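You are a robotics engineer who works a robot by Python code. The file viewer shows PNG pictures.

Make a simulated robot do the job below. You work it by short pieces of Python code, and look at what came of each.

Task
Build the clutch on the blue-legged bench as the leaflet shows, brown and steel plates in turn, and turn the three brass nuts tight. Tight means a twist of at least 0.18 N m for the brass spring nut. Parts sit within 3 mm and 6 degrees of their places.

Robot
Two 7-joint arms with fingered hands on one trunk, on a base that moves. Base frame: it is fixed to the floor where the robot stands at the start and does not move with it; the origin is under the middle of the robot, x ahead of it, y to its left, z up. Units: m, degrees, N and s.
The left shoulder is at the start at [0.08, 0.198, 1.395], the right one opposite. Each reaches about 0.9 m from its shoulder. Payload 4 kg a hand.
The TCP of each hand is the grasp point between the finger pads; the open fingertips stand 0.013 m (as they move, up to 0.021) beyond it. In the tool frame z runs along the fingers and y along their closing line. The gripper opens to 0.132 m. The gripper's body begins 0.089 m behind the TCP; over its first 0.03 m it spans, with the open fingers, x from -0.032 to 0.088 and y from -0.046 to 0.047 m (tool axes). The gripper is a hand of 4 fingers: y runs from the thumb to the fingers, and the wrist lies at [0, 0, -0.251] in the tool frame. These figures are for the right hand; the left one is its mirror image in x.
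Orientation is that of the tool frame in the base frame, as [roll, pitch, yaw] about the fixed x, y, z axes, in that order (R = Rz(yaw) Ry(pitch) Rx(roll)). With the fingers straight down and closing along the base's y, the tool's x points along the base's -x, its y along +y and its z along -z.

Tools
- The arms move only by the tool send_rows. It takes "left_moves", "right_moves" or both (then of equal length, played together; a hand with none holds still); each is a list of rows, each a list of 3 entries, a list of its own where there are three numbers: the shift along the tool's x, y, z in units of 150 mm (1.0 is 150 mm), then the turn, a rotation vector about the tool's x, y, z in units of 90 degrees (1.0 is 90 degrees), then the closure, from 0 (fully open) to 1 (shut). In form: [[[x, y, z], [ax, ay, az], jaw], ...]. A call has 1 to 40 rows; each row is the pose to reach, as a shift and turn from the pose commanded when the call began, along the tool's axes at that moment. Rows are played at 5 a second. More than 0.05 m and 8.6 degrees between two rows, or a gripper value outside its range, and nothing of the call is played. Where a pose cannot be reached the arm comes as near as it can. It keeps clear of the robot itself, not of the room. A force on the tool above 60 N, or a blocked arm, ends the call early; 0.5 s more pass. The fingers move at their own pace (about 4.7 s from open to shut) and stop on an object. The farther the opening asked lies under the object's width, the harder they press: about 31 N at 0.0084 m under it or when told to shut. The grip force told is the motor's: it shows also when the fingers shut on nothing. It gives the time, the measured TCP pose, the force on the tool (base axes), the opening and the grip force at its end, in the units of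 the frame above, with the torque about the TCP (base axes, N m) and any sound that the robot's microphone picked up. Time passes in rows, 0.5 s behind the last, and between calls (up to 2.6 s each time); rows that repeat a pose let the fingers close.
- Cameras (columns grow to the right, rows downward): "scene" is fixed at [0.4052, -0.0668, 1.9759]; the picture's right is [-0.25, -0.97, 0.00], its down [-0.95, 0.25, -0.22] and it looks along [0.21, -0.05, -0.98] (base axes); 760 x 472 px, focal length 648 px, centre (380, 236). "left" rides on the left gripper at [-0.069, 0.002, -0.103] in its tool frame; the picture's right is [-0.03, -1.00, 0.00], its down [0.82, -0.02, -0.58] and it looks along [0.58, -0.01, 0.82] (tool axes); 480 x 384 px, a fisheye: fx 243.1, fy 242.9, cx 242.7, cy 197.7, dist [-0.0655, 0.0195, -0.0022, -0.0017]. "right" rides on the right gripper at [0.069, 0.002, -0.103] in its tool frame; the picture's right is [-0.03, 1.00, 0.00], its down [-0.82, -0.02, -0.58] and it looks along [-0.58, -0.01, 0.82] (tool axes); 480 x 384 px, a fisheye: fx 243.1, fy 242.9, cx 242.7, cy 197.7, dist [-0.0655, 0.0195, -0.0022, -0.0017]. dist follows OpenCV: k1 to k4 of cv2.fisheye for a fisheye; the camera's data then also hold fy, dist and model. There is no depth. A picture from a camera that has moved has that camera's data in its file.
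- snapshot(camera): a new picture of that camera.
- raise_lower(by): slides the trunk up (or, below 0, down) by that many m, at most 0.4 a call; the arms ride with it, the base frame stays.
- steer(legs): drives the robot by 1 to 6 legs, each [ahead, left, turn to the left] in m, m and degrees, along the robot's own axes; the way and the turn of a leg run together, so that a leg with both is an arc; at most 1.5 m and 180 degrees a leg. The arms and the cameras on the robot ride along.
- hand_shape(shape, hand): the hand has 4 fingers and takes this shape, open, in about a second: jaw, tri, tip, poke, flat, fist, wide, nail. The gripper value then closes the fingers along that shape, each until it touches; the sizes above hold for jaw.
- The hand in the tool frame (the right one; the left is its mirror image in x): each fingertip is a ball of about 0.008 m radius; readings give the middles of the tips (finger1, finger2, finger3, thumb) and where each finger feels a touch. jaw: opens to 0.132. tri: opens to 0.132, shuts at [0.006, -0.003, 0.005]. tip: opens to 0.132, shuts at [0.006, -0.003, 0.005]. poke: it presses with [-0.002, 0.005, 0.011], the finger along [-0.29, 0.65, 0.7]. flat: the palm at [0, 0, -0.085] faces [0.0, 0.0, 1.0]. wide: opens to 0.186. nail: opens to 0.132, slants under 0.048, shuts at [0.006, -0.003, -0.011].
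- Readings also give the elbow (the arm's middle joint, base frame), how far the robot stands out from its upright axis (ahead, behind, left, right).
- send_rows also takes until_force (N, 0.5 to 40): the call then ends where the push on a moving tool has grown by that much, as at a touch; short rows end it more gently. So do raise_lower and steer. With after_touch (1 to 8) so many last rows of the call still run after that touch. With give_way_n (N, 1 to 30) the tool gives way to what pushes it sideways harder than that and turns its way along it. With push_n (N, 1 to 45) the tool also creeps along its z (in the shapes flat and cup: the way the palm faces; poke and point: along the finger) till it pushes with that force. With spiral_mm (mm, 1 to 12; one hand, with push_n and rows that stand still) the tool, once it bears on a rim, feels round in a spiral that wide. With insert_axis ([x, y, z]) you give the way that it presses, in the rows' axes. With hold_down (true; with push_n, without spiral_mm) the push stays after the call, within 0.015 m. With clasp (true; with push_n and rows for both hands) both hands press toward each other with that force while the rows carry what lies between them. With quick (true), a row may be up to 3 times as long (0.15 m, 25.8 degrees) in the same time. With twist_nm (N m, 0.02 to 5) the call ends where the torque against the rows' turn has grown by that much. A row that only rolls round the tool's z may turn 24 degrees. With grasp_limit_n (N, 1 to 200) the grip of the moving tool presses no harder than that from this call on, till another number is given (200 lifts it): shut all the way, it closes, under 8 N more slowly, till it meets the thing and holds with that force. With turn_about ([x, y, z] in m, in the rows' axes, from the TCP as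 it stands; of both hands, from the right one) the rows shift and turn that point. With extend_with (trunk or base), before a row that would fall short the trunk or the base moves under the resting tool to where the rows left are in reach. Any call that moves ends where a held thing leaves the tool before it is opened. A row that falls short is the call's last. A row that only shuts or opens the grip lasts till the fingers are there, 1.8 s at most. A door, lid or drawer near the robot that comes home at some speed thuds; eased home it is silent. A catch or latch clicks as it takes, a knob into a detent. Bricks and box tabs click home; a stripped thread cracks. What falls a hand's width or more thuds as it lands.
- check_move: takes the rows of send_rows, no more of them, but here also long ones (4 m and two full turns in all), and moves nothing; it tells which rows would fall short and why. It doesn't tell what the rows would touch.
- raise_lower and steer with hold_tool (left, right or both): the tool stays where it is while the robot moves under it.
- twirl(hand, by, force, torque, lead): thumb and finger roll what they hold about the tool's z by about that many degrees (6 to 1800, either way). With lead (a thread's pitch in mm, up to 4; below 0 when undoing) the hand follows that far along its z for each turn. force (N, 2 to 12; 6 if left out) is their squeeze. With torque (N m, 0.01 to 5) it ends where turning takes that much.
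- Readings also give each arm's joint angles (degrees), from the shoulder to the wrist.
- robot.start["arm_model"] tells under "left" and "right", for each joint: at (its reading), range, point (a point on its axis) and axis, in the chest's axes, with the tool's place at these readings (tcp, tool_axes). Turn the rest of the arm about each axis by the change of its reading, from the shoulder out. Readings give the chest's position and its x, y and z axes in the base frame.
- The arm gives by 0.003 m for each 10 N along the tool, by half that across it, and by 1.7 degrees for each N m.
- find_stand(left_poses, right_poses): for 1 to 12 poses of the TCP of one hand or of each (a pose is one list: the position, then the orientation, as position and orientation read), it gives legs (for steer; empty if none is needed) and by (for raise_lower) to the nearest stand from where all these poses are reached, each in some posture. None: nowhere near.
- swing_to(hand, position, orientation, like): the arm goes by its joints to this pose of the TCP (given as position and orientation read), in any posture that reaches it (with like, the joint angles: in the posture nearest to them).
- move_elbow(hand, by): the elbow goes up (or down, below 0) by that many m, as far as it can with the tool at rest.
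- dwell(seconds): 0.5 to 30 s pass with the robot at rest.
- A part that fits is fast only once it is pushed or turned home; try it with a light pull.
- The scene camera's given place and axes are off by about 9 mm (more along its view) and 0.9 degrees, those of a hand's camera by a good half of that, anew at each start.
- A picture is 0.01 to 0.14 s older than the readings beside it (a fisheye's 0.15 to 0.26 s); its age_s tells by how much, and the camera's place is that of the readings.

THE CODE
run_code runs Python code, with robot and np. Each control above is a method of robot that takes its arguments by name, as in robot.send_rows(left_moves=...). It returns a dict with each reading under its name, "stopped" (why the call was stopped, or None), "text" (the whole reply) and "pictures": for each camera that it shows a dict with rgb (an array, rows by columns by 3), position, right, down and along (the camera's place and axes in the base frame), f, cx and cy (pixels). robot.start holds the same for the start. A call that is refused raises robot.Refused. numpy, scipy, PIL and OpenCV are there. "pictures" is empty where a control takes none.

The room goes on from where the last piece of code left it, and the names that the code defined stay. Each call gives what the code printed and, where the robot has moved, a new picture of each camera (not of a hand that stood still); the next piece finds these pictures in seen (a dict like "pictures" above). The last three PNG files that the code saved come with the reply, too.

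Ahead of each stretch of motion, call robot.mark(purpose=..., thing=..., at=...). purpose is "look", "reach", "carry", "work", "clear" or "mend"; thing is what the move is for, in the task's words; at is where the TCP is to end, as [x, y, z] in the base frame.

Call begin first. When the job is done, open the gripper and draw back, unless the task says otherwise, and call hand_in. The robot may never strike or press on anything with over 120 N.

Request:
begin()

```text
The code runs in /workdir/runs/start0.
time_s: 0.0
left_position: [0.4917, 0.0456, 0.9859]
left_orientation: [180.0, -0.1, 180.0]
left_ft_force: [-0.2, 0.6, 0.5]
left_ft_torque: [0.0, -0.01, 0.0]
left_finger_gap: 0.132
left_gripper_force: 0.0
left_shape: jaw
left_fingertips: [[-0.0184, 0.0739, 0.0054], [0.0179, 0.0743, 0.0047], [0.0183, -0.0735, 0.0055], [-0.0174, -0.0738, 0.0048]]
left_joint angles: [-20.3, 1.4, 43.6, 71.8, 110.6, 158.7, -139.1]
left_elbow: [0.2201, 0.145, 1.1341]
right_position: [0.3433, -0.3041, 0.987]
right_orientation: [-180.0, 0.0, -180.0]
right_ft_force: [-0.5, 0.4, -0.2]
right_ft_torque: [0.02, 0.0, -0.04]
right_finger_gap: 0.1319
right_gripper_force: 0.2
right_shape: jaw
right_fingertips: [[0.0185, 0.0736, 0.0055], [-0.0184, 0.0737, 0.0054], [-0.0188, -0.0742, 0.005], [0.0174, -0.0731, 0.005]]
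right_joint angles: [22.4, -41.8, 67.5, 90.9, 110.9, 158.4, -1.5]
right_elbow: [0.0739, -0.1945, 1.1339]
trunk travel left (down, up): [-0.805, 0.035]
robot x, y, heading: [0.0002, 0.0029, -0.1]
stands out: [0.586, 0.275, 0.284, 0.388]
chest position: [0.0023, -0.0007, 1.3957]
chest axes: [[1.0, 0.0, -0.0016], [0.0, 1.0, 0.0006], [0.0016, -0.0006, 1.0]]
at 0 s; pictures: scene, right, left
```

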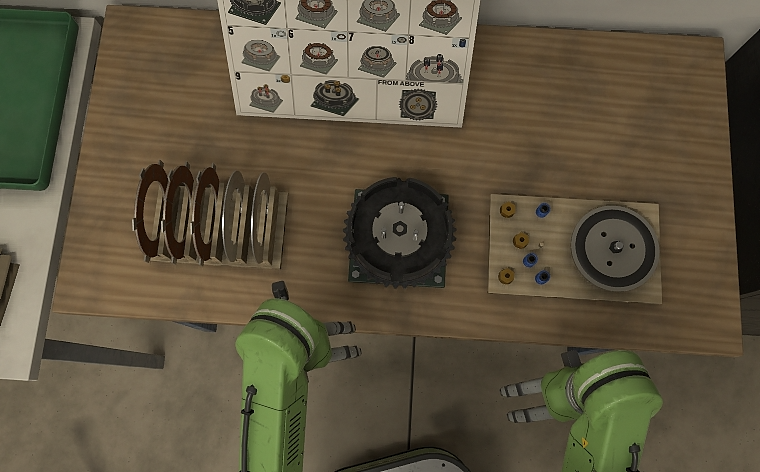

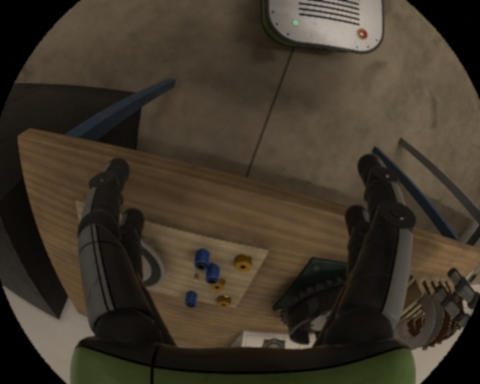

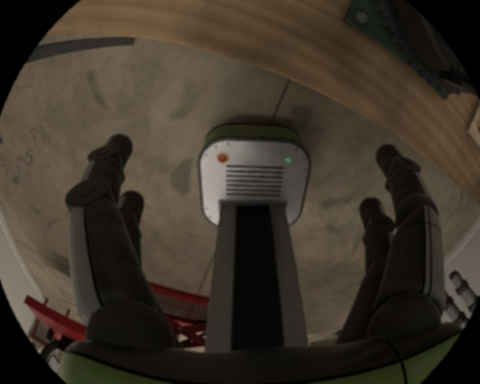

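```python
from PIL import Image
import cv2, json
S=robot.start
print(S.keys())
print(json.dumps(S['arm_model'],default=str))
for c,p in S['pictures'].items():
    print(c,{k:v for k,v in p.items() if k!='rgb'},p['rgb'].shape)
def crop(rgb,x0,y0,x1,y1,s,name,gamma=1.0):
    a=rgb[y0:y1,x0:x1].astype(np.float32)
    a=255*(a/255)**gamma
    a=cv2.resize(a,None,fx=s,fy=s,interpolation=cv2.INTER_CUBIC)
    Image.fromarray(np.clip(a,0,255).astype(np.uint8)).save(name)
ims=[robot.snapshot(camera='scene') for i in range(8)]
print(ims[0].keys(), ims[0]['text'])
sc=np.mean([i['pictures']['scene']['rgb'].astype(np.float32) for i in ims],axis=0)
crop(sc,210,0,490,135,5,'a.png')
crop(sc,120,145,300,285,7,'b.png',0.8)
crop(sc,330,165,680,315,4,'c.png',0.7)
```

```text
dict_keys(['stopped', 'text', 'time_s', 'left_position', 'left_orientation', 'left_ft_force', 'left_ft_torque', 'left_finger_gap', 'left_gripper_force', 'left_shape', 'left_fingertips', 'left_joint angles', 'left_elbow', 'right_position', 'right_orientation', 'right_ft_force', 'right_ft_torque', 'right_finger_gap', 'right_gripper_force', 'right_shape', 'right_fingertips', 'right_joint angles', 'right_elbow', 'trunk travel left (down, up)', 'robot x, y, heading', 'stands out', 'chest position', 'chest axes', 'pictures', 'arm_model'])
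{"left": {"at": [-20.3, 1.36, 43.58, 71.75, 110.57, 158.73, -139.13], "range": [[-107.0, 107.0], [-66.0, 124.0], [-26.0, 95.0], [2.0, 147.0], [-164.0, 164.0], [-164.0, 164.0], [-172.0, 172.0]], "point": [[0.0776, 0.1984, 0.1002], [0.0778, 0.1983, 0.0001], [0.0818, 0.1968, -0.1677], [0.2171, 0.1468, -0.2609], [0.3141, 0.1109, -0.2491], [0.4878, 0.0466, -0.1556], [0.488, 0.0466, -0.2256]], "axis": [[-0.0016, 0.0006, 1.0], [-0.347, -0.9379, 0.0], [-0.347, -0.9379, 0.0], [-0.347, -0.9379, 0.0], [-0.8372, 0.3098, -0.4506], [-0.6558, 0.567, 0.4984], [-0.0022, 0.0006, 1.0]], "slides": [false, false, false, false, false, false, false], "tcp": [0.4884, 0.0465, -0.4069], "tool_axes": [[-1.0, 0.0001, -0.0022], [0.0001, 1.0, -0.0006], [0.0022, -0.0006, -1.0]]}, "right": {"at": [22.35, -41.77, 67.5, 90.89, 110.87, 158.44, -1.49], "range": [[-107.0, 107.0], [-66.0, 124.0], [-26.0, 95.0], [2.0, 147.0], [-164.0, 164.0], [-164.0, 164.0], [-172.0, 172.0]], "point": [[0.0776, -0.1967, 0.1004], [0.0778, -0.1967, 0.0004], [-0.0255, -0.1543, -0.1251], [0.0722, -0.1944, -0.2605], [0.1678, -0.2337, -0.2488], [0.3392, -0.3042, -0.1556], [0.3394, -0.3043, -0.2256]], "axis": [[0.0016, -0.0006, -1.0], [-0.3803, -0.9249, -0.0001], [-0.3803, -0.9249, -0.0001], [-0.3803, -0.9249, -0.0001], [0.8261, -0.3398, 0.4495], [0.8669, -0.023, -0.4979], [0.0026, -0.0006, -1.0]], "slides": [false, false, false, false, false, false, false], "tcp": [0.3399, -0.3044, -0.4069], "tool_axes": [[-1.0, 0.0001, -0.0026], [0.0001, 1.0, -0.0006], [0.0026, -0.0006, -1.0]]}}
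scene {'position': array([ 0.4052, -0.0668,  1.9759]), 'right': array([-0.2515, -0.9678,  0.    ]), 'down': array([-0.9452,  0.2457, -0.2151]), 'along': array([ 0.2082, -0.0541, -0.9766]), 'f': 648.4, 'cx': 380.0, 'cy': 236.0, 'age_s': 0.029} (472, 760, 3)
right {'position': array([ 0.2737, -0.3032,  1.0902]), 'right': array([2.500e-02, 9.997e-01, 9.000e-04]), 'down': array([ 0.8159, -0.0209,  0.5778]), 'along': array([ 0.5778, -0.0137, -0.8162]), 'f': 243.1, 'cx': 242.7, 'cy': 197.7, 'fy': 242.9, 'dist': array([-0.0655,  0.0195, -0.0022, -0.0017]), 'model': 'fisheye', 'age_s': 0.167} (384, 480, 3)
left {'position': array([0.5603, 0.0462, 1.0896]), 'right': array([ 0.0242, -0.9997, -0.001 ]), 'down': array([-0.8145, -0.0204,  0.5798]), 'along': array([-0.5796, -0.0133, -0.8148]), 'f': 243.1, 'cx': 242.7, 'cy': 197.7, 'fy': 242.9, 'dist': array([-0.0655,  0.0195, -0.0022, -0.0017]), 'model': 'fisheye', 'age_s': 0.221} (384, 480, 3)
dict_keys(['stopped', 'text', 'taken', 'pictures']) taken
at 0 s; pictures: a.png, b.png, c.png
```

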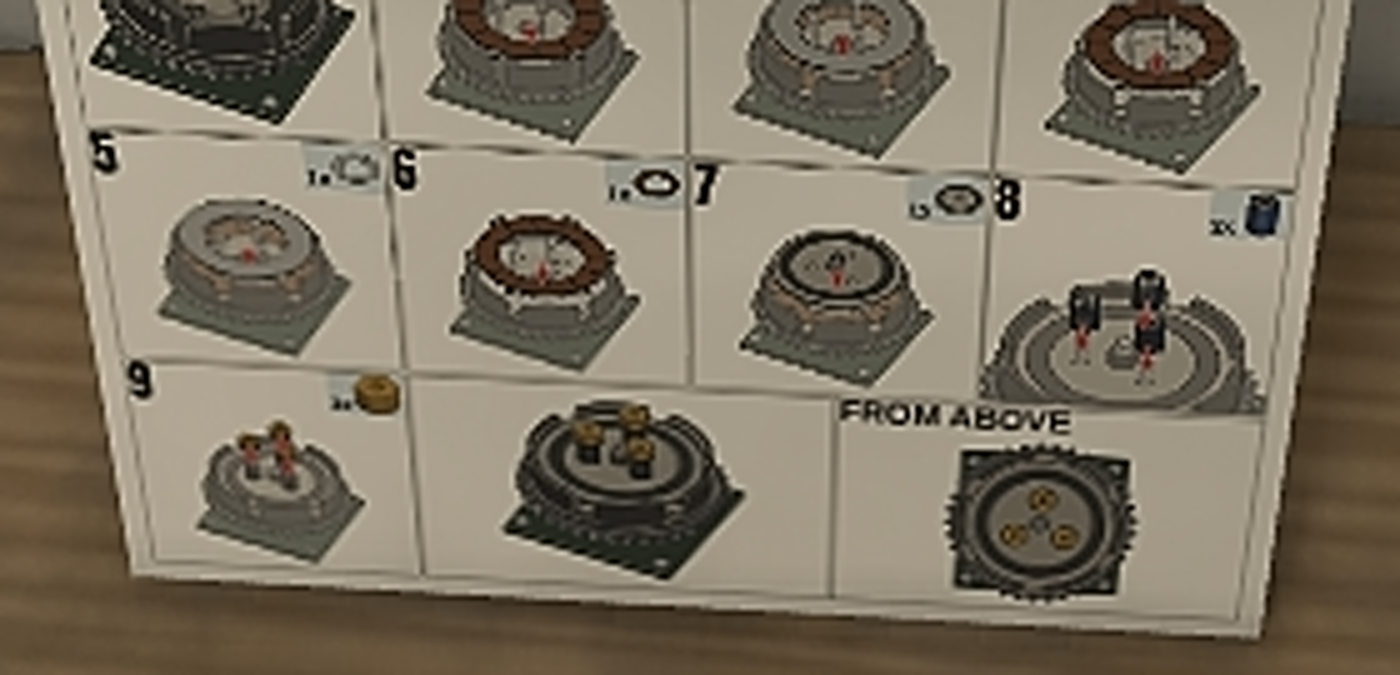

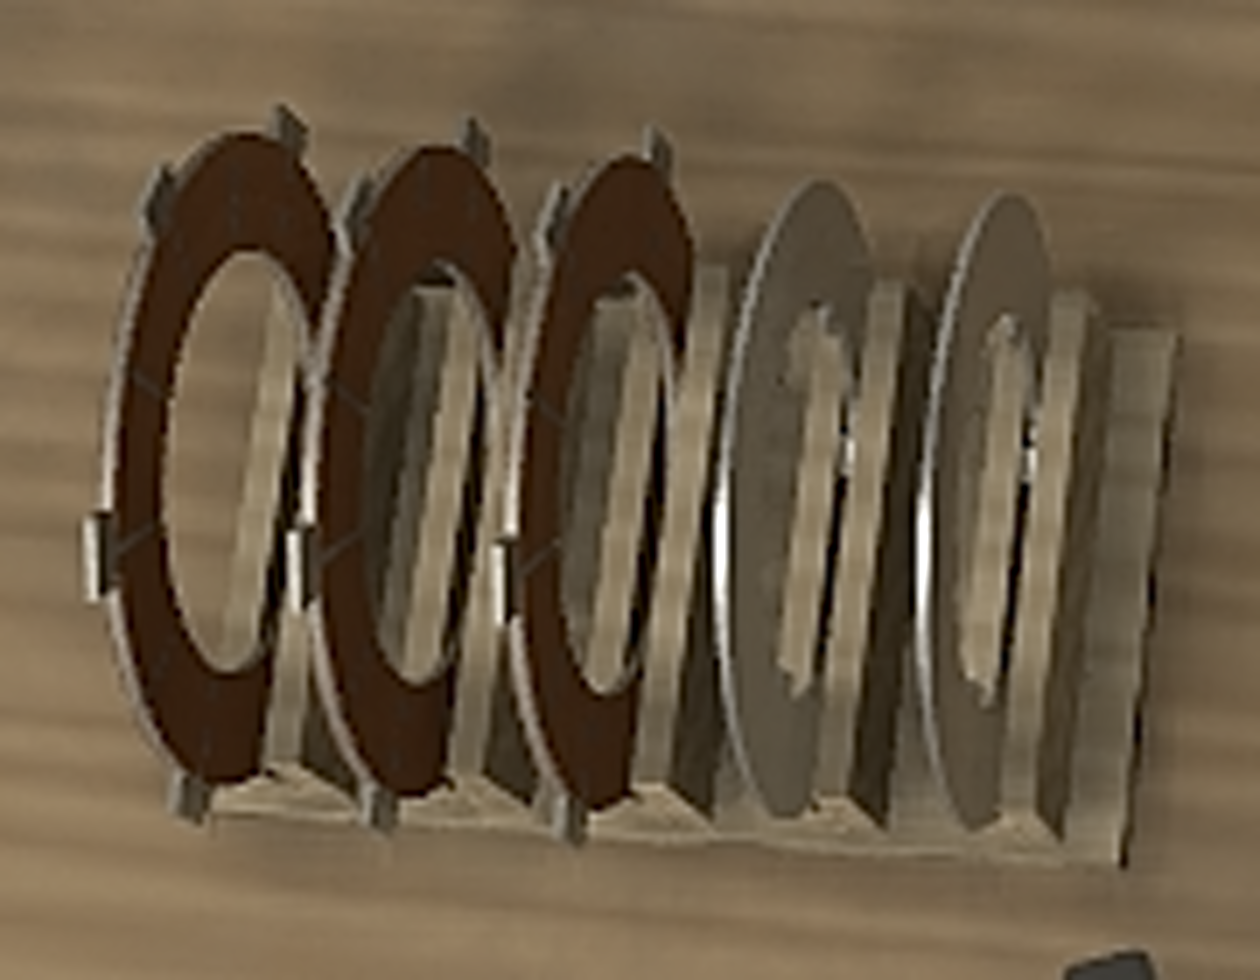

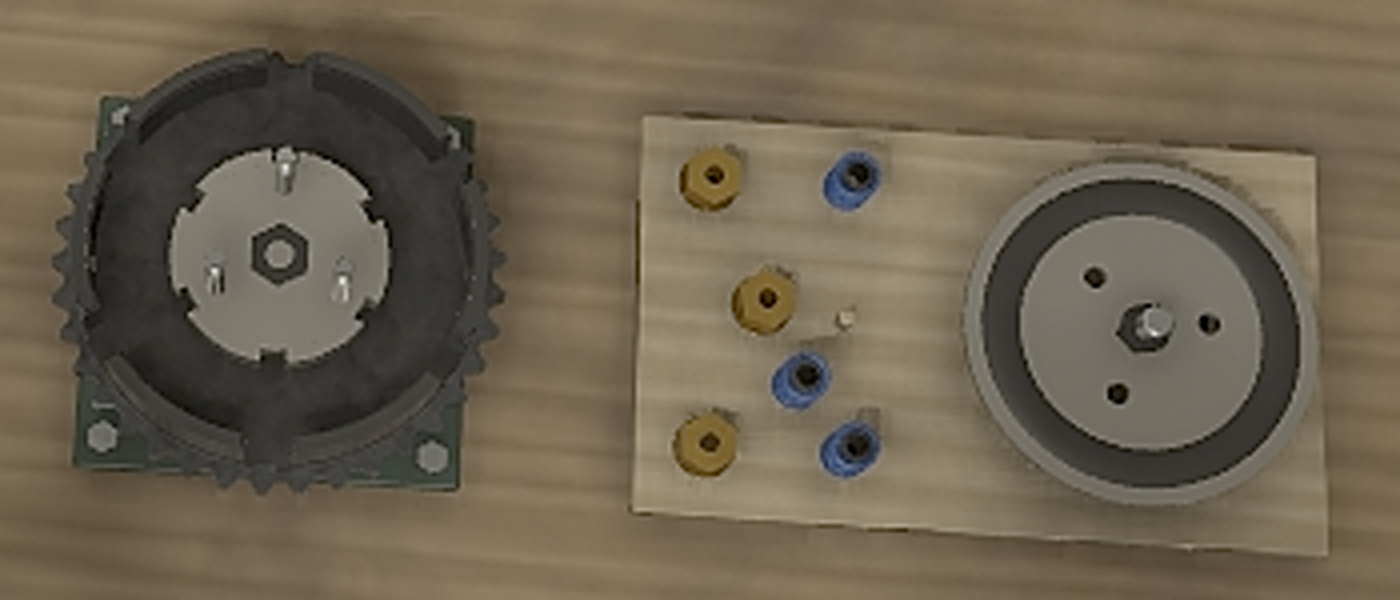

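```python
def snap(cam,n=6):
    ps=[robot.snapshot(camera=cam)['pictures'][cam] for i in range(n)]
    p=dict(ps[-1]); p['rgb']=np.mean([q['rgb'].astype(np.float32) for q in ps],axis=0); return p
SC0=snap('scene',12); R0=snap('right',12); L0=snap('left',12)
crop(R0['rgb'],60,190,300,350,5.5,'a.png',0.6)
crop(R0['rgb'],260,220,480,384,6,'b.png',0.55)
crop(SC0['rgb'],335,168,465,298,8,'c.png',0.55)
```

```text
at 0 s; pictures: a.png, b.png, c.png
```

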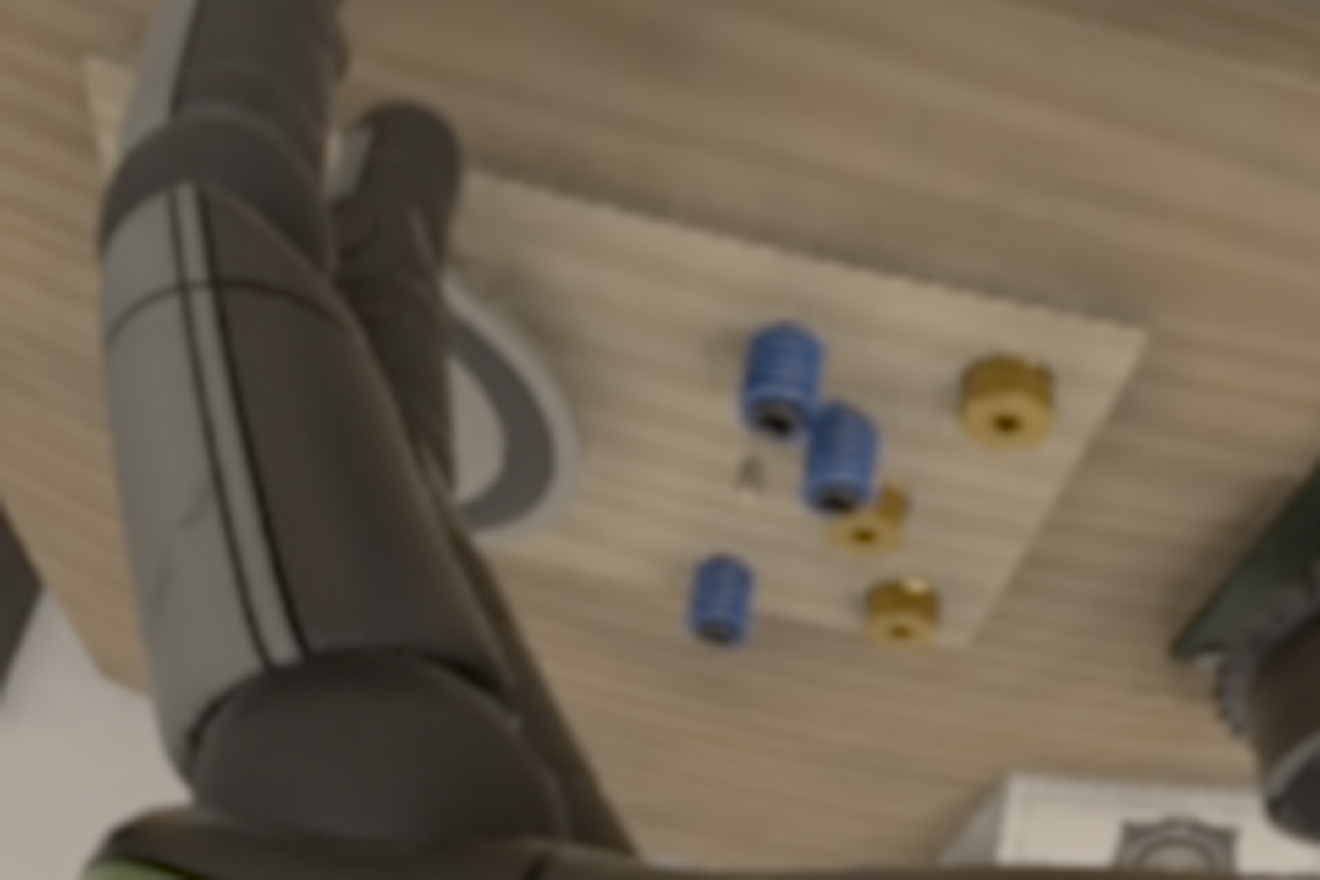

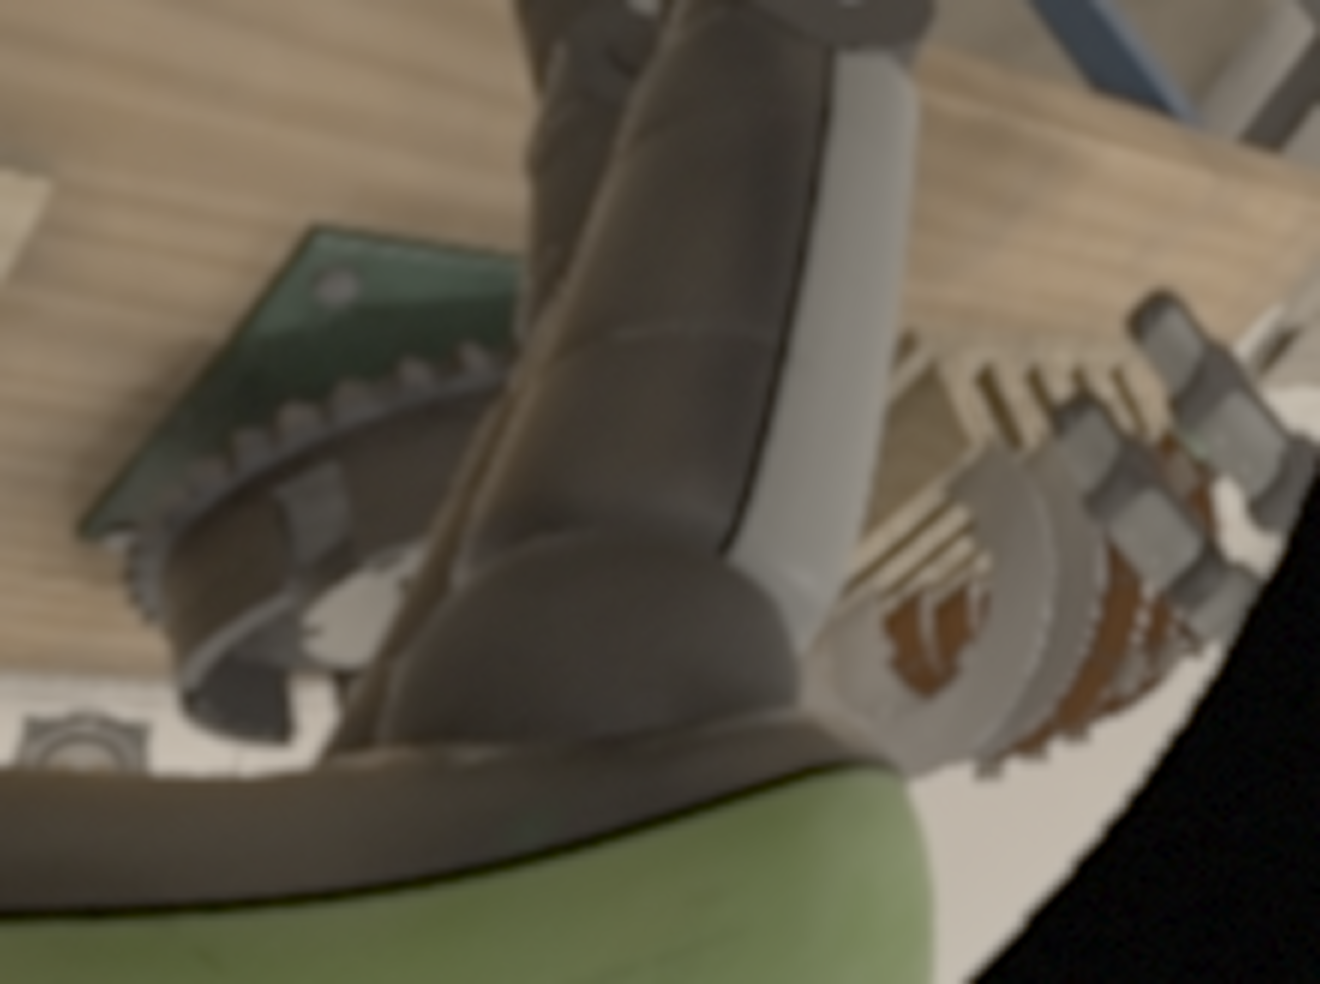

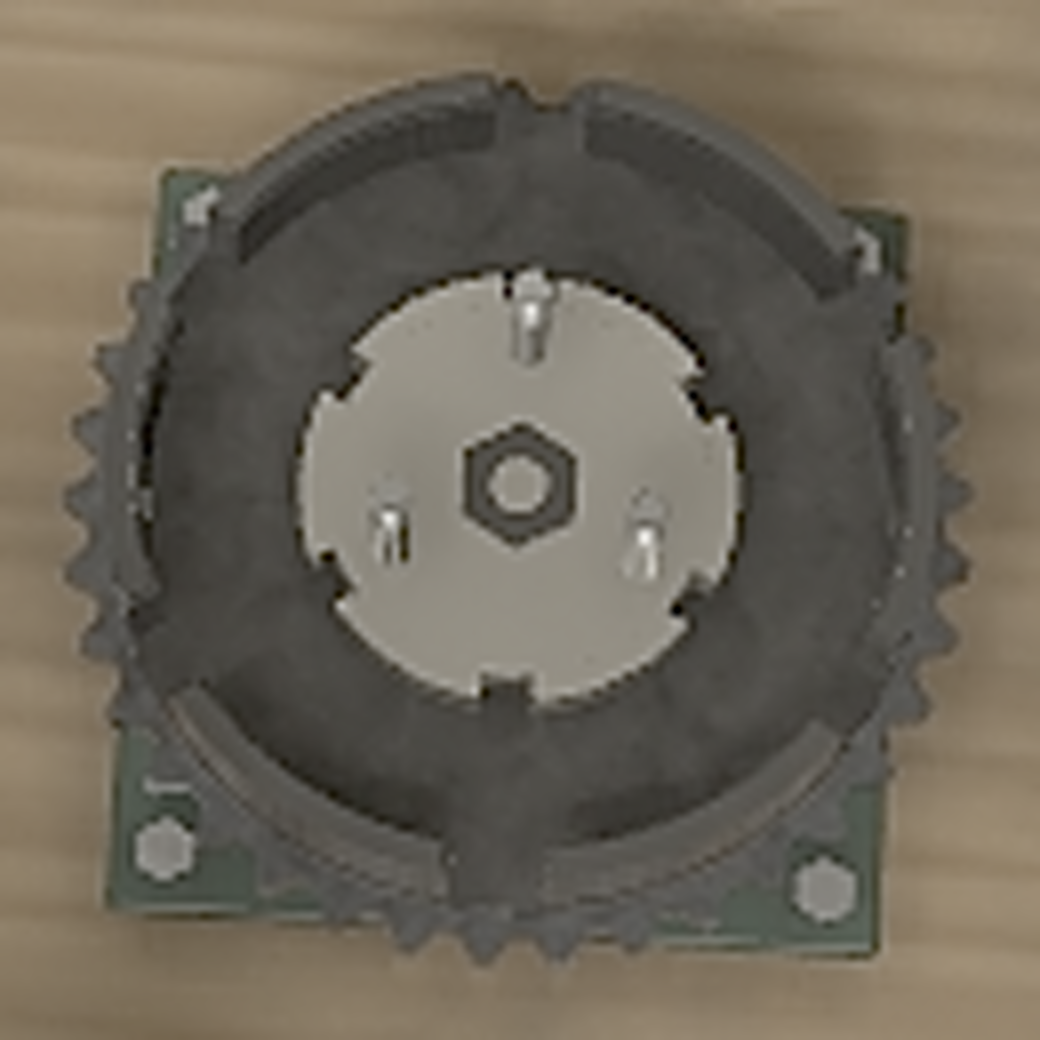

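```python
from scipy.spatial.transform import Rotation as Rot, Slerp
from scipy.optimize import least_squares
np.set_printoptions(precision=4,suppress=True,linewidth=160)
def camR(p):
    M=np.array([p['right'],p['down'],p['along']]).T
    u,s,vt=np.linalg.svd(M); return u@vt
def proj(p,X):
    X=np.atleast_2d(X); q=(X-p['position'])@camR(p)
    if p.get('model')=='fisheye':
        r=np.hypot(q[:,0],q[:,1]); th=np.arctan2(r,q[:,2]); k=p['dist']
        td=th*(1+k[0]*th**2+k[1]*th**4+k[2]*th**6+k[3]*th**8)
        return np.stack([p['cx']+p['f']*td*q[:,0]/np.maximum(r,1e-12),p['cy']+p['fy']*td*q[:,1]/np.maximum(r,1e-12)],1)
    return np.stack([p['cx']+p['f']*q[:,0]/q[:,2],p['cy']+p['f']*q[:,1]/q[:,2]],1)
def ray(p,uv):
    uv=np.atleast_2d(np.array(uv,float))
    if p.get('model')=='fisheye':
        x=(uv[:,0]-p['cx'])/p['f']; y=(uv[:,1]-p['cy'])/p['fy']; td=np.hypot(x,y); th=td.copy(); k=p['dist']
        for i in range(30): th=td/(1+k[0]*th**2+k[1]*th**4+k[2]*th**6+k[3]*th**8)
        d=np.stack([np.sin(th)*x/np.maximum(td,1e-12),np.sin(th)*y/np.maximum(td,1e-12),np.cos(th)],1)
    else:
        d=np.stack([(uv[:,0]-p['cx'])/p['f'],(uv[:,1]-p['cy'])/p['f'],np.ones(len(uv))],1); d/=np.linalg.norm(d,axis=1)[:,None]
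    return d@camR(p).T
def onz(p,uv,z):
    d=ray(p,uv); t=(z-p['position'][2])/d[:,2]; return np.squeeze(p['position']+d*t[:,None])
def tri(obs):
    A=np.zeros((3,3));b=np.zeros(3)
    for p,uv in obs:
        d=ray(p,uv)[0]; M=np.eye(3)-np.outer(d,d); A+=M; b+=M@p['position']
    X=np.linalg.solve(A,b); return X,[np.round(proj(p,X)[0]-uv,1) for p,uv in obs]
def uc(x,y,x0,y0,s): return np.array([x0+(x+.5)/s-.5,y0+(y+.5)/s-.5])
pairs={'trayNL':((632,512),(1147,330)),'trayFL':((643,117),(968,648)),'trayNR':((1327,555),(84,58)),'nutN':((709,442),(1005,423)),'nutM':((768,298),(864,536)),'nutF':((714,175),(900,631)),'spN':((857,444),(777,421)),'spM':((807,375),(836,500)),'spF':((858,175),(717,632))}
for k,(a,b) in pairs.items():
    print(k,tri([(SC0,uc(*a,330,165,4)),(R0,uc(*b,60,190,5.5))]))
print('boltNR',tri([(SC0,uc(826,888,335,168,8)),(R0,uc(338,288,260,220,6))]))
print('cornerNR',tri([(SC0,uc(877,950,335,168,8)),(R0,uc(316,232,260,220,6))]))
print('boltNL',tri([(SC0,uc(165,848,335,168,8)),(L0,np.array([362,17.5]))]))
print('tableNR',tri([(SC0,np.array([742,354])),(R0,np.array([18,133.]))]))
```

```text
trayNL (array([ 0.4968, -0.2776,  0.8877]), [array([-0.3,  0.2]), array([-0.4,  0.2])])
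trayFL (array([ 0.6627, -0.3296,  0.8803]), [array([-2.3,  0.9]), array([-2.4,  0.6])])
trayNR (array([ 0.4155, -0.547 ,  0.8788]), [array([-8.8, -3.5]), array([-8.9, -3.5])])
nutN (array([ 0.5155, -0.3124,  0.8997]), [array([-1.6,  0.8]), array([-2.3,  0.7])])
nutM (array([ 0.569 , -0.3531,  0.8967]), [array([-3.,  1.]), array([-3.6,  0.8])])
nutF (array([ 0.6271, -0.3482,  0.8936]), [array([-2.6,  0.9]), array([-2.7,  0.6])])
spN (array([ 0.4984, -0.3646,  0.9135]), [array([-3.9,  1. ]), array([-5.3,  0.9])])
spM (array([ 0.5314, -0.3549,  0.9112]), [array([-3.2,  1. ]), array([-4.1,  0.8])])
spF (array([ 0.6098, -0.4017,  0.9064]), [array([-4.1,  0.9]), array([-4.3,  0.6])])
boltNR (array([ 0.5419, -0.2047,  0.8857]), [array([ 0.6, -0.5]), array([ 0.8, -0.4])])
cornerNR (array([ 0.527 , -0.2121,  0.88  ]), [array([ 0.5, -0.4]), array([ 0.7, -0.4])])
boltNL (array([ 0.6017, -0.0681,  0.8624]), [array([-2.9, -6.8]), array([ 0.3, 11.5])])
tableNR (array([ 0.3023, -0.6774,  0.8366]), [array([-6.2, -7.1]), array([-4.4, -6. ])])
at 0 s; pictures: none, as the robot has not moved
```

```python
for nm,uv,z in [('benchNL',(53,311),.87),('benchNR',(742,354),.87),('benchFL',(106,4),.87),('benchFR',(723,37),.87),('hub',uc(519,490,335,168,8),.915),
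 ('boltNL',uc(165,848,335,168,8),.885),('boltNR',uc(826,888,335,168,8),.885),
 ('rackNR',uc(1120,862,120,145,7),.878),('rackFR',uc(1178,332,120,145,7),.878),
 ('b1 far',uc(245,132,120,145,7),.955),('b1 near',uc(222,785,120,145,7),.955),('b1 toptab',uc(92,555,120,145,7),1.04),
 ('b3 far',uc(635,155,120,145,7),.955),('b3 near',uc(600,810,120,145,7),.955),('b3 toptab',uc(500,580,120,145,7),1.04),
 ('s2 far',uc(1010,192,120,145,7),.955),('s2 near',uc(975,830,120,145,7),.955),('pp',uc(1140,333,330,165,4),.885)]:
    print(nm,onz(SC0,uv,z))
AM=S['arm_model']
def fk(h,q,chest=None):
    m=AM[h]; R=np.eye(3); t=np.zeros(3); pts=[]
    for i in range(7):
        p=np.array(m['point'][i]); a=np.array(m['axis'][i]); a=a/np.linalg.norm(a)
        pts.append(R@p+t)
        Ri=Rot.from_rotvec(a*np.radians(q[i]-m['at'][i])).as_matrix()
        t=R@(p-Ri@p)+t; R=R@Ri
    cp=np.array(S['chest position']) if chest is None else np.array(chest); CA=np.array(S['chest axes']).T
    return cp+CA@(R@np.array(m['tcp'])+t), CA@R@np.array(m['tool_axes']).T, [cp+CA@p for p in pts]
def ik(h,P,Rm,q0):
    rg=np.array(AM[h]['range']); q0=np.clip(np.array(q0,float),rg[:,0]+.1,rg[:,1]-.1)
    def f(q):
        p,R,_=fk(h,q); return np.r_[(p-P)*1000,Rot.from_matrix(R@Rm.T).as_rotvec()*300,(q-q0)*0.003]
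    r=least_squares(f,q0,bounds=(rg[:,0],rg[:,1])); return r.x,np.linalg.norm(r.fun[:6])
for h in ('left','right'): print(fk(h,S[h+'_joint angles'])[:2])
crop(SC0['rgb'],212,160,296,276,10,'a.png',0.8)
crop(SC0['rgb'],485,190,575,295,10,'b.png',0.8)
crop(SC0['rgb'],565,195,670,300,10,'c.png',0.8)
```

```text
benchNL [0.6545 0.4438 0.87  ]
benchNR [ 0.2917 -0.6653  0.87  ]
benchFL [1.2075 0.2614 0.87  ]
benchFR [ 0.8487 -0.8459  0.87  ]
hub [ 0.6351 -0.1603  0.915 ]
boltNL [ 0.5851 -0.0699  0.885 ]
boltNR [ 0.5414 -0.2036  0.885 ]
rackNR [0.6287 0.0531 0.878 ]
rackFR [0.7568 0.0094 0.878 ]
b1 far [0.8355 0.2064 0.955 ]
b1 near [0.6821 0.2396 0.955 ]
b1 toptab [0.7149 0.2319 1.04  ]
b3 far [0.8067 0.1184 0.955 ]
b3 near [0.6546 0.157  0.955 ]
b3 toptab [0.6878 0.1492 1.04  ]
s2 far [0.7755 0.0347 0.955 ]
s2 near [0.6285 0.0751 0.955 ]
pp [ 0.5163 -0.5116  0.885 ]
(array([0.4905, 0.0458, 0.9888]), array([[-1.    ,  0.0001,  0.0025],
       [ 0.0001,  1.    , -0.0008],
       [-0.0025, -0.0008, -1.    ]]))
(array([ 0.3413, -0.3051,  0.988 ]), array([[-1.    ,  0.0002,  0.0008],
       [ 0.0002,  1.    , -0.    ],
       [-0.0008, -0.    , -1.    ]]))
at 0 s; pictures: a.png, b.png, c.png
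```

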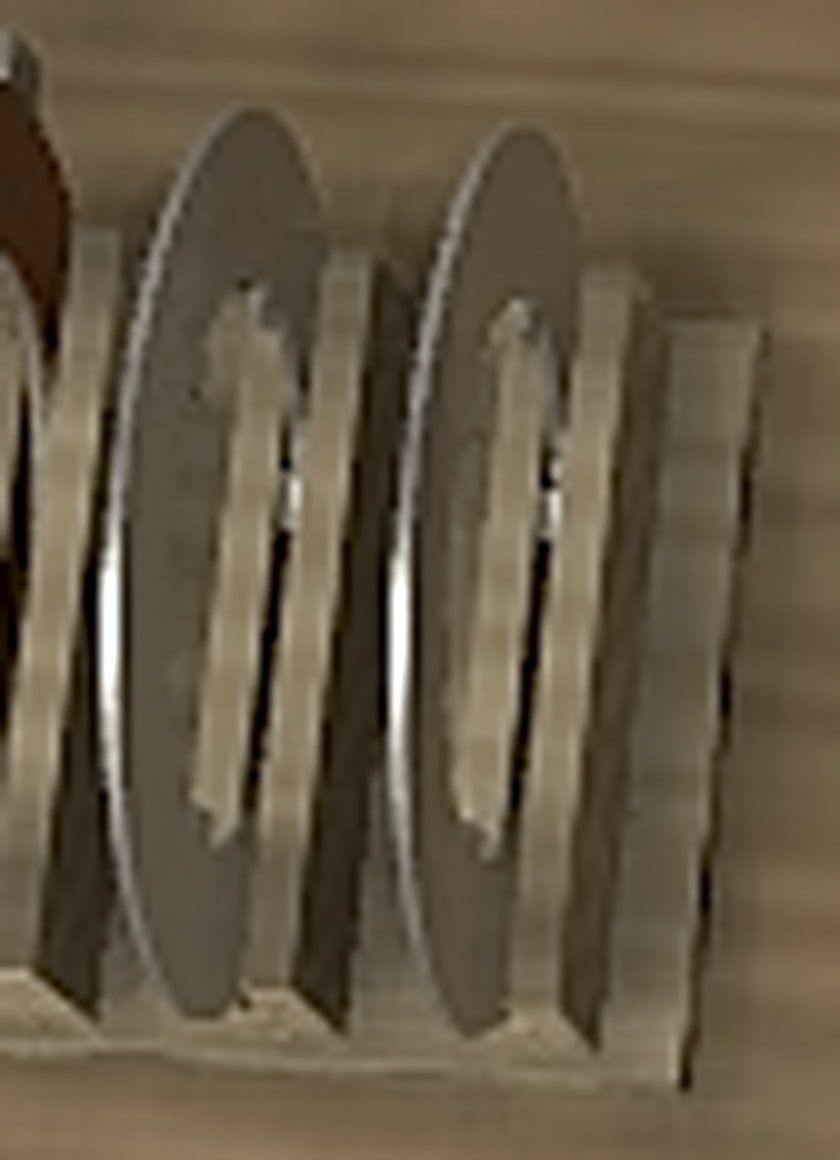

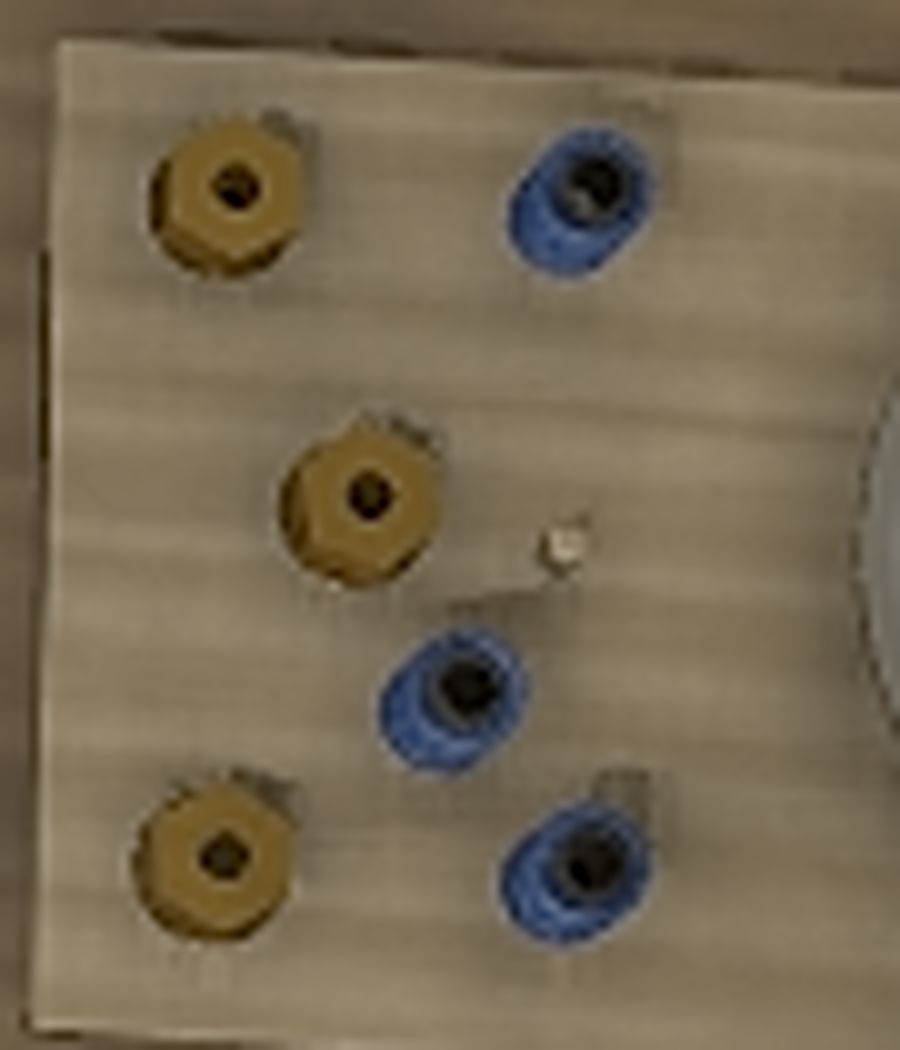

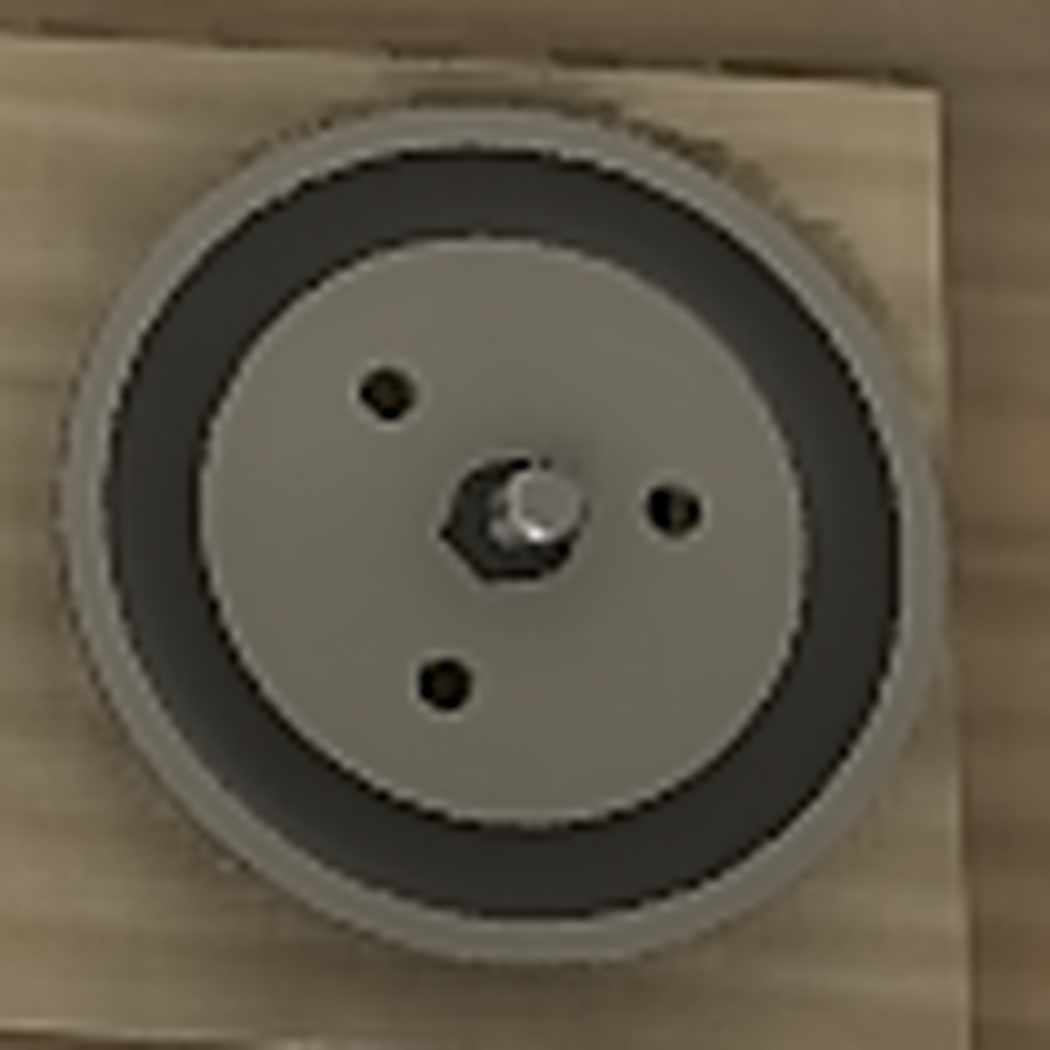

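```python
Z=np.array([0,0,1.]); 
def setbench(deg):
    global V,U,BY
    BY=deg; b=np.radians(deg); V=np.array([np.cos(b),np.sin(b),0]); U=np.cross(Z,V)
setbench(-18.1)
sd=lambda a:np.sin(np.radians(a)); cd=lambda a:np.cos(np.radians(a))
def Ryz(y,z):
    z=z/np.linalg.norm(z); y=y-z*(y@z); y/=np.linalg.norm(y); return np.array([np.cross(y,z),y,z]).T
def rpy(o): return Rot.from_euler('xyz',o,degrees=True).as_matrix()
def torpy(R): return Rot.from_matrix(R).as_euler('xyz',degrees=True)
def Rgrasp(a): return Ryz(U,sd(a)*V-cd(a)*Z)
def Rplace(az,t):
    a=cd(az)*V-sd(az)*U; return Ryz(Z,cd(t)*a-sd(t)*Z)
CMD={h:[np.array(S[h+'_position']),rpy([180,0,180]),0.0] for h in ('left','right')}
LAST=dict(S)
def bez(ps,s):
    ps=[np.array(p,float) for p in ps]
    while len(ps)>1: ps=[a*(1-s)+b*s for a,b in zip(ps[:-1],ps[1:])]
    return ps[0]
def slerp(A,B,s): return A@Rot.from_rotvec(Rot.from_matrix(A.T@B).as_rotvec()*s).as_matrix()
def ss(s,a=0,b=1):
    s=np.clip((s-a)/(b-a),0,1); return s*s*(3-2*s)
def torows(h,path):
    P0,R0_,_=CMD[h]
    return [[(R0_.T@(p-P0)/0.15).tolist(),(Rot.from_matrix(R0_.T@R).as_rotvec()/(np.pi/2)).tolist(),float(np.clip(j,0,1))] for p,R,j in path]
def timed(fn,dp=0.035,da=7.5,nmin=3,ease=True):
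    # fn(s)->(p,R,j); even pace, eased at both ends
    sg=np.linspace(0,1,201); W=[fn(s) for s in sg]
    c=np.r_[0,np.cumsum([max(np.linalg.norm(a[0]-b[0])/dp,np.degrees(Rot.from_matrix(a[1].T@b[1]).magnitude())/da,1e-6) for a,b in zip(W[:-1],W[1:])])]
    n=nmin
    while True:
        w=np.array([min(1,(i+.8)/2.5,(n-i-.4)/2.5) if ease else 1. for i in range(n)])
        if c[-1]*w.max()/w.sum()<=1.0001: break
        n+=1
    return [fn(float(np.interp(t,c,sg))) for t in np.cumsum(w)/w.sum()*c[-1]]
def curve(h,P,R=None,j=None,via=(),rot=(0,1),start=None,**k):
    P0,R0_,j0=start or CMD[h]; R=R0_ if R is None else R; j=j0 if j is None else j
    return timed(lambda s:(bez([P0,*via,P],s),slerp(R0_,R,s if rot==(0,1) else ss(s,*rot)),j),**k)
def jaw(gap,full=0.132): return 1-gap/full
def ikpath(h,path,q=None,show=True):
    q=LAST[h+'_joint angles'] if q is None else q
    for i,(p,R,j) in enumerate(path):
        q,e=ik(h,p,R,q)
        if show and (e>1 or i==len(path)-1): print(i,np.round(q),round(e,1),'elbow',fk(h,q)[2][3],'wrist',fk(h,q)[2][5])
    return q
HUB=np.array([0.635,-0.160,0.915])
for nm,C in (('b1',np.array([.76,.223,.955])),('b3',np.array([.73,.138,.955])),('s2',np.array([.702,.055,.955]))):
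    Rg=Rgrasp(30); Pg=C-Rg[:,2]*0.06
    print(nm); q=ikpath('left',curve('left',Pg,Rg,via=[[.55,.1,1.1],Pg-Rg[:,2]*.1]))
    Rp=Rplace(30,18); Pp=HUB+Z*.015-Rp[:,2]*.06
    q=ikpath('left',curve('left',Pp,Rp,via=[Pg+Z*.2,Pp+Z*.2],start=(Pg,Rg,1)),q)
```

```text
b1
12 [   8.   31.   17.   60.  164.   96. -144.] 0.0 elbow [0.3131 0.2299 1.1665] wrist [0.612  0.2713 1.2246]
7 [  -5.   11.   25.   95.  164.   94. -172.] 7.9 elbow [0.2366 0.1845 1.1144] wrist [0.4921 0.1629 1.2837]
8 [  -9.    5.   29.   95.  164.   88. -172.] 15.4 elbow [0.2162 0.1755 1.1094] wrist [0.4735 0.1335 1.272 ]
9 [ -14.    0.   32.   94.  164.   81. -172.] 22.0 elbow [0.1965 0.1693 1.1048] wrist [0.456  0.106  1.2566]
10 [ -18.   -4.   34.   93.  164.   74. -172.] 28.1 elbow [0.1783 0.1656 1.1009] wrist [0.4397 0.0803 1.2379]
11 [ -22.   -8.   36.   91.  164.   66. -172.] 34.2 elbow [0.162  0.1641 1.0982] wrist [0.4247 0.0567 1.2158]
12 [ -26.  -11.   38.   88.  164.   58. -172.] 40.5 elbow [0.1483 0.1642 1.0973] wrist [0.4112 0.0353 1.1904]
13 [ -30.  -14.   41.   82.  164.   49. -172.] 47.5 elbow [0.1376 0.165  1.0991] wrist [0.3993 0.0166 1.1616]
14 [ -32.  -18.   46.   73.  164.   38. -172.] 55.2 elbow [0.1308 0.1655 1.105 ] wrist [0.3895 0.0016 1.1297]
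18 [-21. -17.  69.  19.  95. -30. -89.] 0.0 elbow [0.179  0.1596 1.1598] wrist [0.4373 0.0604 1.0262]
b3
10 [  -1.   22.   21.   69.  158.  100. -136.] 0.0 elbow [0.2857 0.193  1.1436] wrist [0.582  0.1863 1.2246]
9 [ -19.   -1.   31.   96.  164.   78. -172.] 9.2 elbow [0.186  0.162  1.1002] wrist [0.4417 0.0758 1.2472]
10 [ -23.   -5.   32.   94.  164.   70. -172.] 19.5 elbow [0.1687 0.1605 1.0965] wrist [0.4263 0.0526 1.2245]
11 [ -27.   -8.   35.   90.  164.   61. -172.] 29.9 elbow [0.1534 0.1611 1.0949] wrist [0.4123 0.0317 1.1979]
12 [ -30.  -12.   38.   84.  164.   51. -172.] 40.3 elbow [0.1409 0.1627 1.0963] wrist [0.4001 0.0139 1.1678]
13 [ -33.  -16.   44.   75.  164.   40. -172.] 50.9 elbow [0.1325 0.1642 1.1021] wrist [ 0.39   -0.0002  1.1346]
17 [-21. -17.  67.  22.  94. -30. -87.] 0.0 elbow [0.177  0.1604 1.1552] wrist [0.4373 0.0604 1.0262]
s2
9 [ -11.   18.   22.   73.  152.  102. -128.] 0.0 elbow [0.2664 0.1606 1.1329] wrist [0.554  0.1033 1.2246]
10 [ -25.   -3.   29.   95.  164.   71. -172.] 7.6 elbow [0.1706 0.156  1.0943] wrist [0.4235 0.0396 1.2244]
11 [ -28.   -7.   32.   91.  164.   61. -172.] 21.3 elbow [0.1555 0.1577 1.0927] wrist [0.4105 0.0223 1.1979]
12 [ -31.  -11.   36.   85.  164.   52. -172.] 34.7 elbow [0.1427 0.1603 1.0942] wrist [0.3989 0.0076 1.1678]
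13 [ -33.  -15.   42.   76.  164.   41. -172.] 47.7 elbow [0.1335 0.1628 1.1004] wrist [ 0.3894 -0.0039  1.1346]
17 [-21. -17.  67.  22.  93. -30. -87.] 0.0 elbow [0.1769 0.1605 1.1549] wrist [0.4373 0.0604 1.0262]
at 0 s; pictures: none, as the robot has not moved
```

```python
for nm,C in (('b1',np.array([.76,.223,.955])),('b3',np.array([.73,.138,.955])),('s2',np.array([.702,.055,.955]))):
    Rg=Rgrasp(30); Pg=C-Rg[:,2]*0.06
    q,e=ik('left',Pg,Rg,[0,22,21,69,50,-100,-20]); print(nm,q,e)
    Rp=Rplace(30,18); Pp=HUB+Z*.015-Rp[:,2]*.06
    q=ikpath('left',curve('left',Pp,Rp,via=[Pg+Z*.2,Pp+Z*.2],start=(Pg,Rg,1)),q)
C=np.array([.73,.138,.955]); Pp=C-Rg[:,2]*0.17
q1,e=ik('left',Pp,Rg,[0,22,21,69,50,-100,-20]); q0=np.array(S['left_joint angles']); print(q1,e,Pp)
A=np.array(S['left_position'])
for s in np.linspace(0,1,11):
    p,R,pts=fk('left',q0*(1-s)+q1*s); t=np.clip((p-A)@(Pp-A)/((Pp-A)@(Pp-A)),0,1); print(round(s,1),p,np.linalg.norm(p-A-t*(Pp-A)).round(3))
Pg=C-Rg[:,2]*0.06; Rp=Rplace(30,18); Pq=HUB+Z*.015-Rp[:,2]*.06
r=robot.check_move(left_moves=torows('left',[(Pp,Rg,.8),(Pg,Rg,.8),(Pg+Z*.15,Rg,.8),(Pq+Z*.12,Rp,.8),(Pq,Rp,.8)])); print(r)
```

```text
b1 [  7.8906  27.489   25.9025  52.5331  41.2214 -94.244   92.8664] 0.00029008120264418656
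18 [-21.   6.   3.  80.  65. -37. -51.] 0.0 elbow [0.1532 0.1696 1.0684] wrist [0.4373 0.0604 1.0262]
b3 [ -1.2868  18.2746  30.8421  60.9792  38.1245 -97.5206 103.755 ] 0.0003340429682871905
17 [-21.   6.   3.  80.  65. -37. -51.] 0.0 elbow [0.1532 0.1696 1.0684] wrist [0.4373 0.0604 1.0262]
s2 [-11.2497  14.085   32.1877  65.8992  33.8036 -98.9908 113.9526] 0.0003734130585321715
17 [-21.   6.   3.  80.  65. -37. -51.] 0.0 elbow [0.1532 0.1696 1.0682] wrist [0.4373 0.0604 1.0262]
[   0.7393    4.1031   57.1707   62.7222   48.6297 -117.1326  113.6986] 0.00041522568829901703 [0.6492 0.1644 1.1022]
0.0 [0.4905 0.0458 0.9888] 0.003
0.1 [0.5759 0.1546 1.0285] 0.048
0.2 [0.6465 0.2322 1.1209] 0.07
0.3 [0.6942 0.259  1.2376] 0.171
0.4 [0.7204 0.2312 1.3433] 0.26
0.5 [0.7319 0.1635 1.4064] 0.315
0.6 [0.7357 0.0844 1.4097] 0.329
0.7 [0.7342 0.0273 1.3553] 0.3
0.8 [0.7238 0.0182 1.264 ] 0.23
0.9 [0.6974 0.0672 1.1684] 0.127
1.0 [0.6492 0.1644 1.1022] 0.0
{'stopped': None, 'text': 'left hand would fall short: row 4, 5 (row 4: joint 5, 7 at its end (1 is at the shoulder); short by 0.133 m and 53.0 degrees; another posture of the arm reaches the last pose; with extend_with the robot looks for a place from which the rows are in reach)\nleft fingertips at the last pose, as now bent (base frame): [[0.601, -0.15, 1.019], [0.627, -0.126, 1.019], [0.597, -0.092, 0.878], [0.57, -0.116, 0.878]]', 'left hand would fall short': 'row 4, 5 (row 4: joint 5, 7 at its end (1 is at the shoulder); short by 0.133 m and 53.0 degrees; another posture of the arm reaches the last pose; with extend_with the robot looks for a place from which the rows are in reach)', 'left fingertips at the last pose, as now bent (base frame)': [[0.601, -0.15, 1.019], [0.627, -0.126, 1.019], [0.597, -0.092, 0.878], [0.57,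 -0.116, 0.878]], 'pictures': {}}
at 0 s; pictures: scene
```

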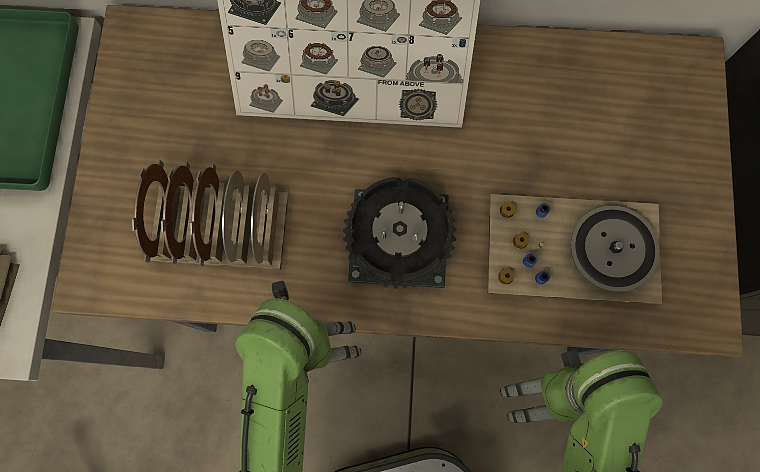

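```python
from scipy.ndimage import map_coordinates, gaussian_filter1d
def samp(p,X,order=1):
    uv=proj(p,X.reshape(-1,3)); return np.stack([map_coordinates(p['rgb'][:,:,c].astype(float),[uv[:,1],uv[:,0]],order=order,mode='constant') for c in range(3)],-1).reshape(X.shape)
def ortho(p,C,ex,ey,half,name=None,n=1000,gamma=.6,grid=0.01,hy=None,gain=1):
    hy=hy or half; m=int(n*hy/half)
    a,b=np.meshgrid(np.linspace(-half,half,n+1),np.linspace(hy,-hy,m+1))
    im=np.clip(gain*samp(p,C+a[...,None]*ex+b[...,None]*ey,3),0,255); im=(255*(im/255)**gamma).astype(np.uint8).copy()
    if grid:
        for i in range(-int(half/grid),int(half/grid)+1):
            for k in range(-int(hy/grid),int(hy/grid)+1):
                cv2.circle(im,(int(round(n/2+i*grid/half*n/2)),int(round(m/2-k*grid/half*n/2))),3 if i==0 and k==0 else 1,(255,0,0) if i%5==0 and k%5==0 else (0,255,255),-1)
    if name: Image.fromarray(im).save(name)
    return im
ortho(SC0,np.array([.635,-.1603,.932]),-U,V,.1,'a.png',gamma=.7,gain=2)
ortho(SC0,np.array([.76,.223,.955]),-V,Z,.1,'b.png')
ortho(SC0,np.array([.716,.097,.955]),-V,Z,.1,'c.png')
```

```text
at 0 s; pictures: a.png, b.png, c.png
```

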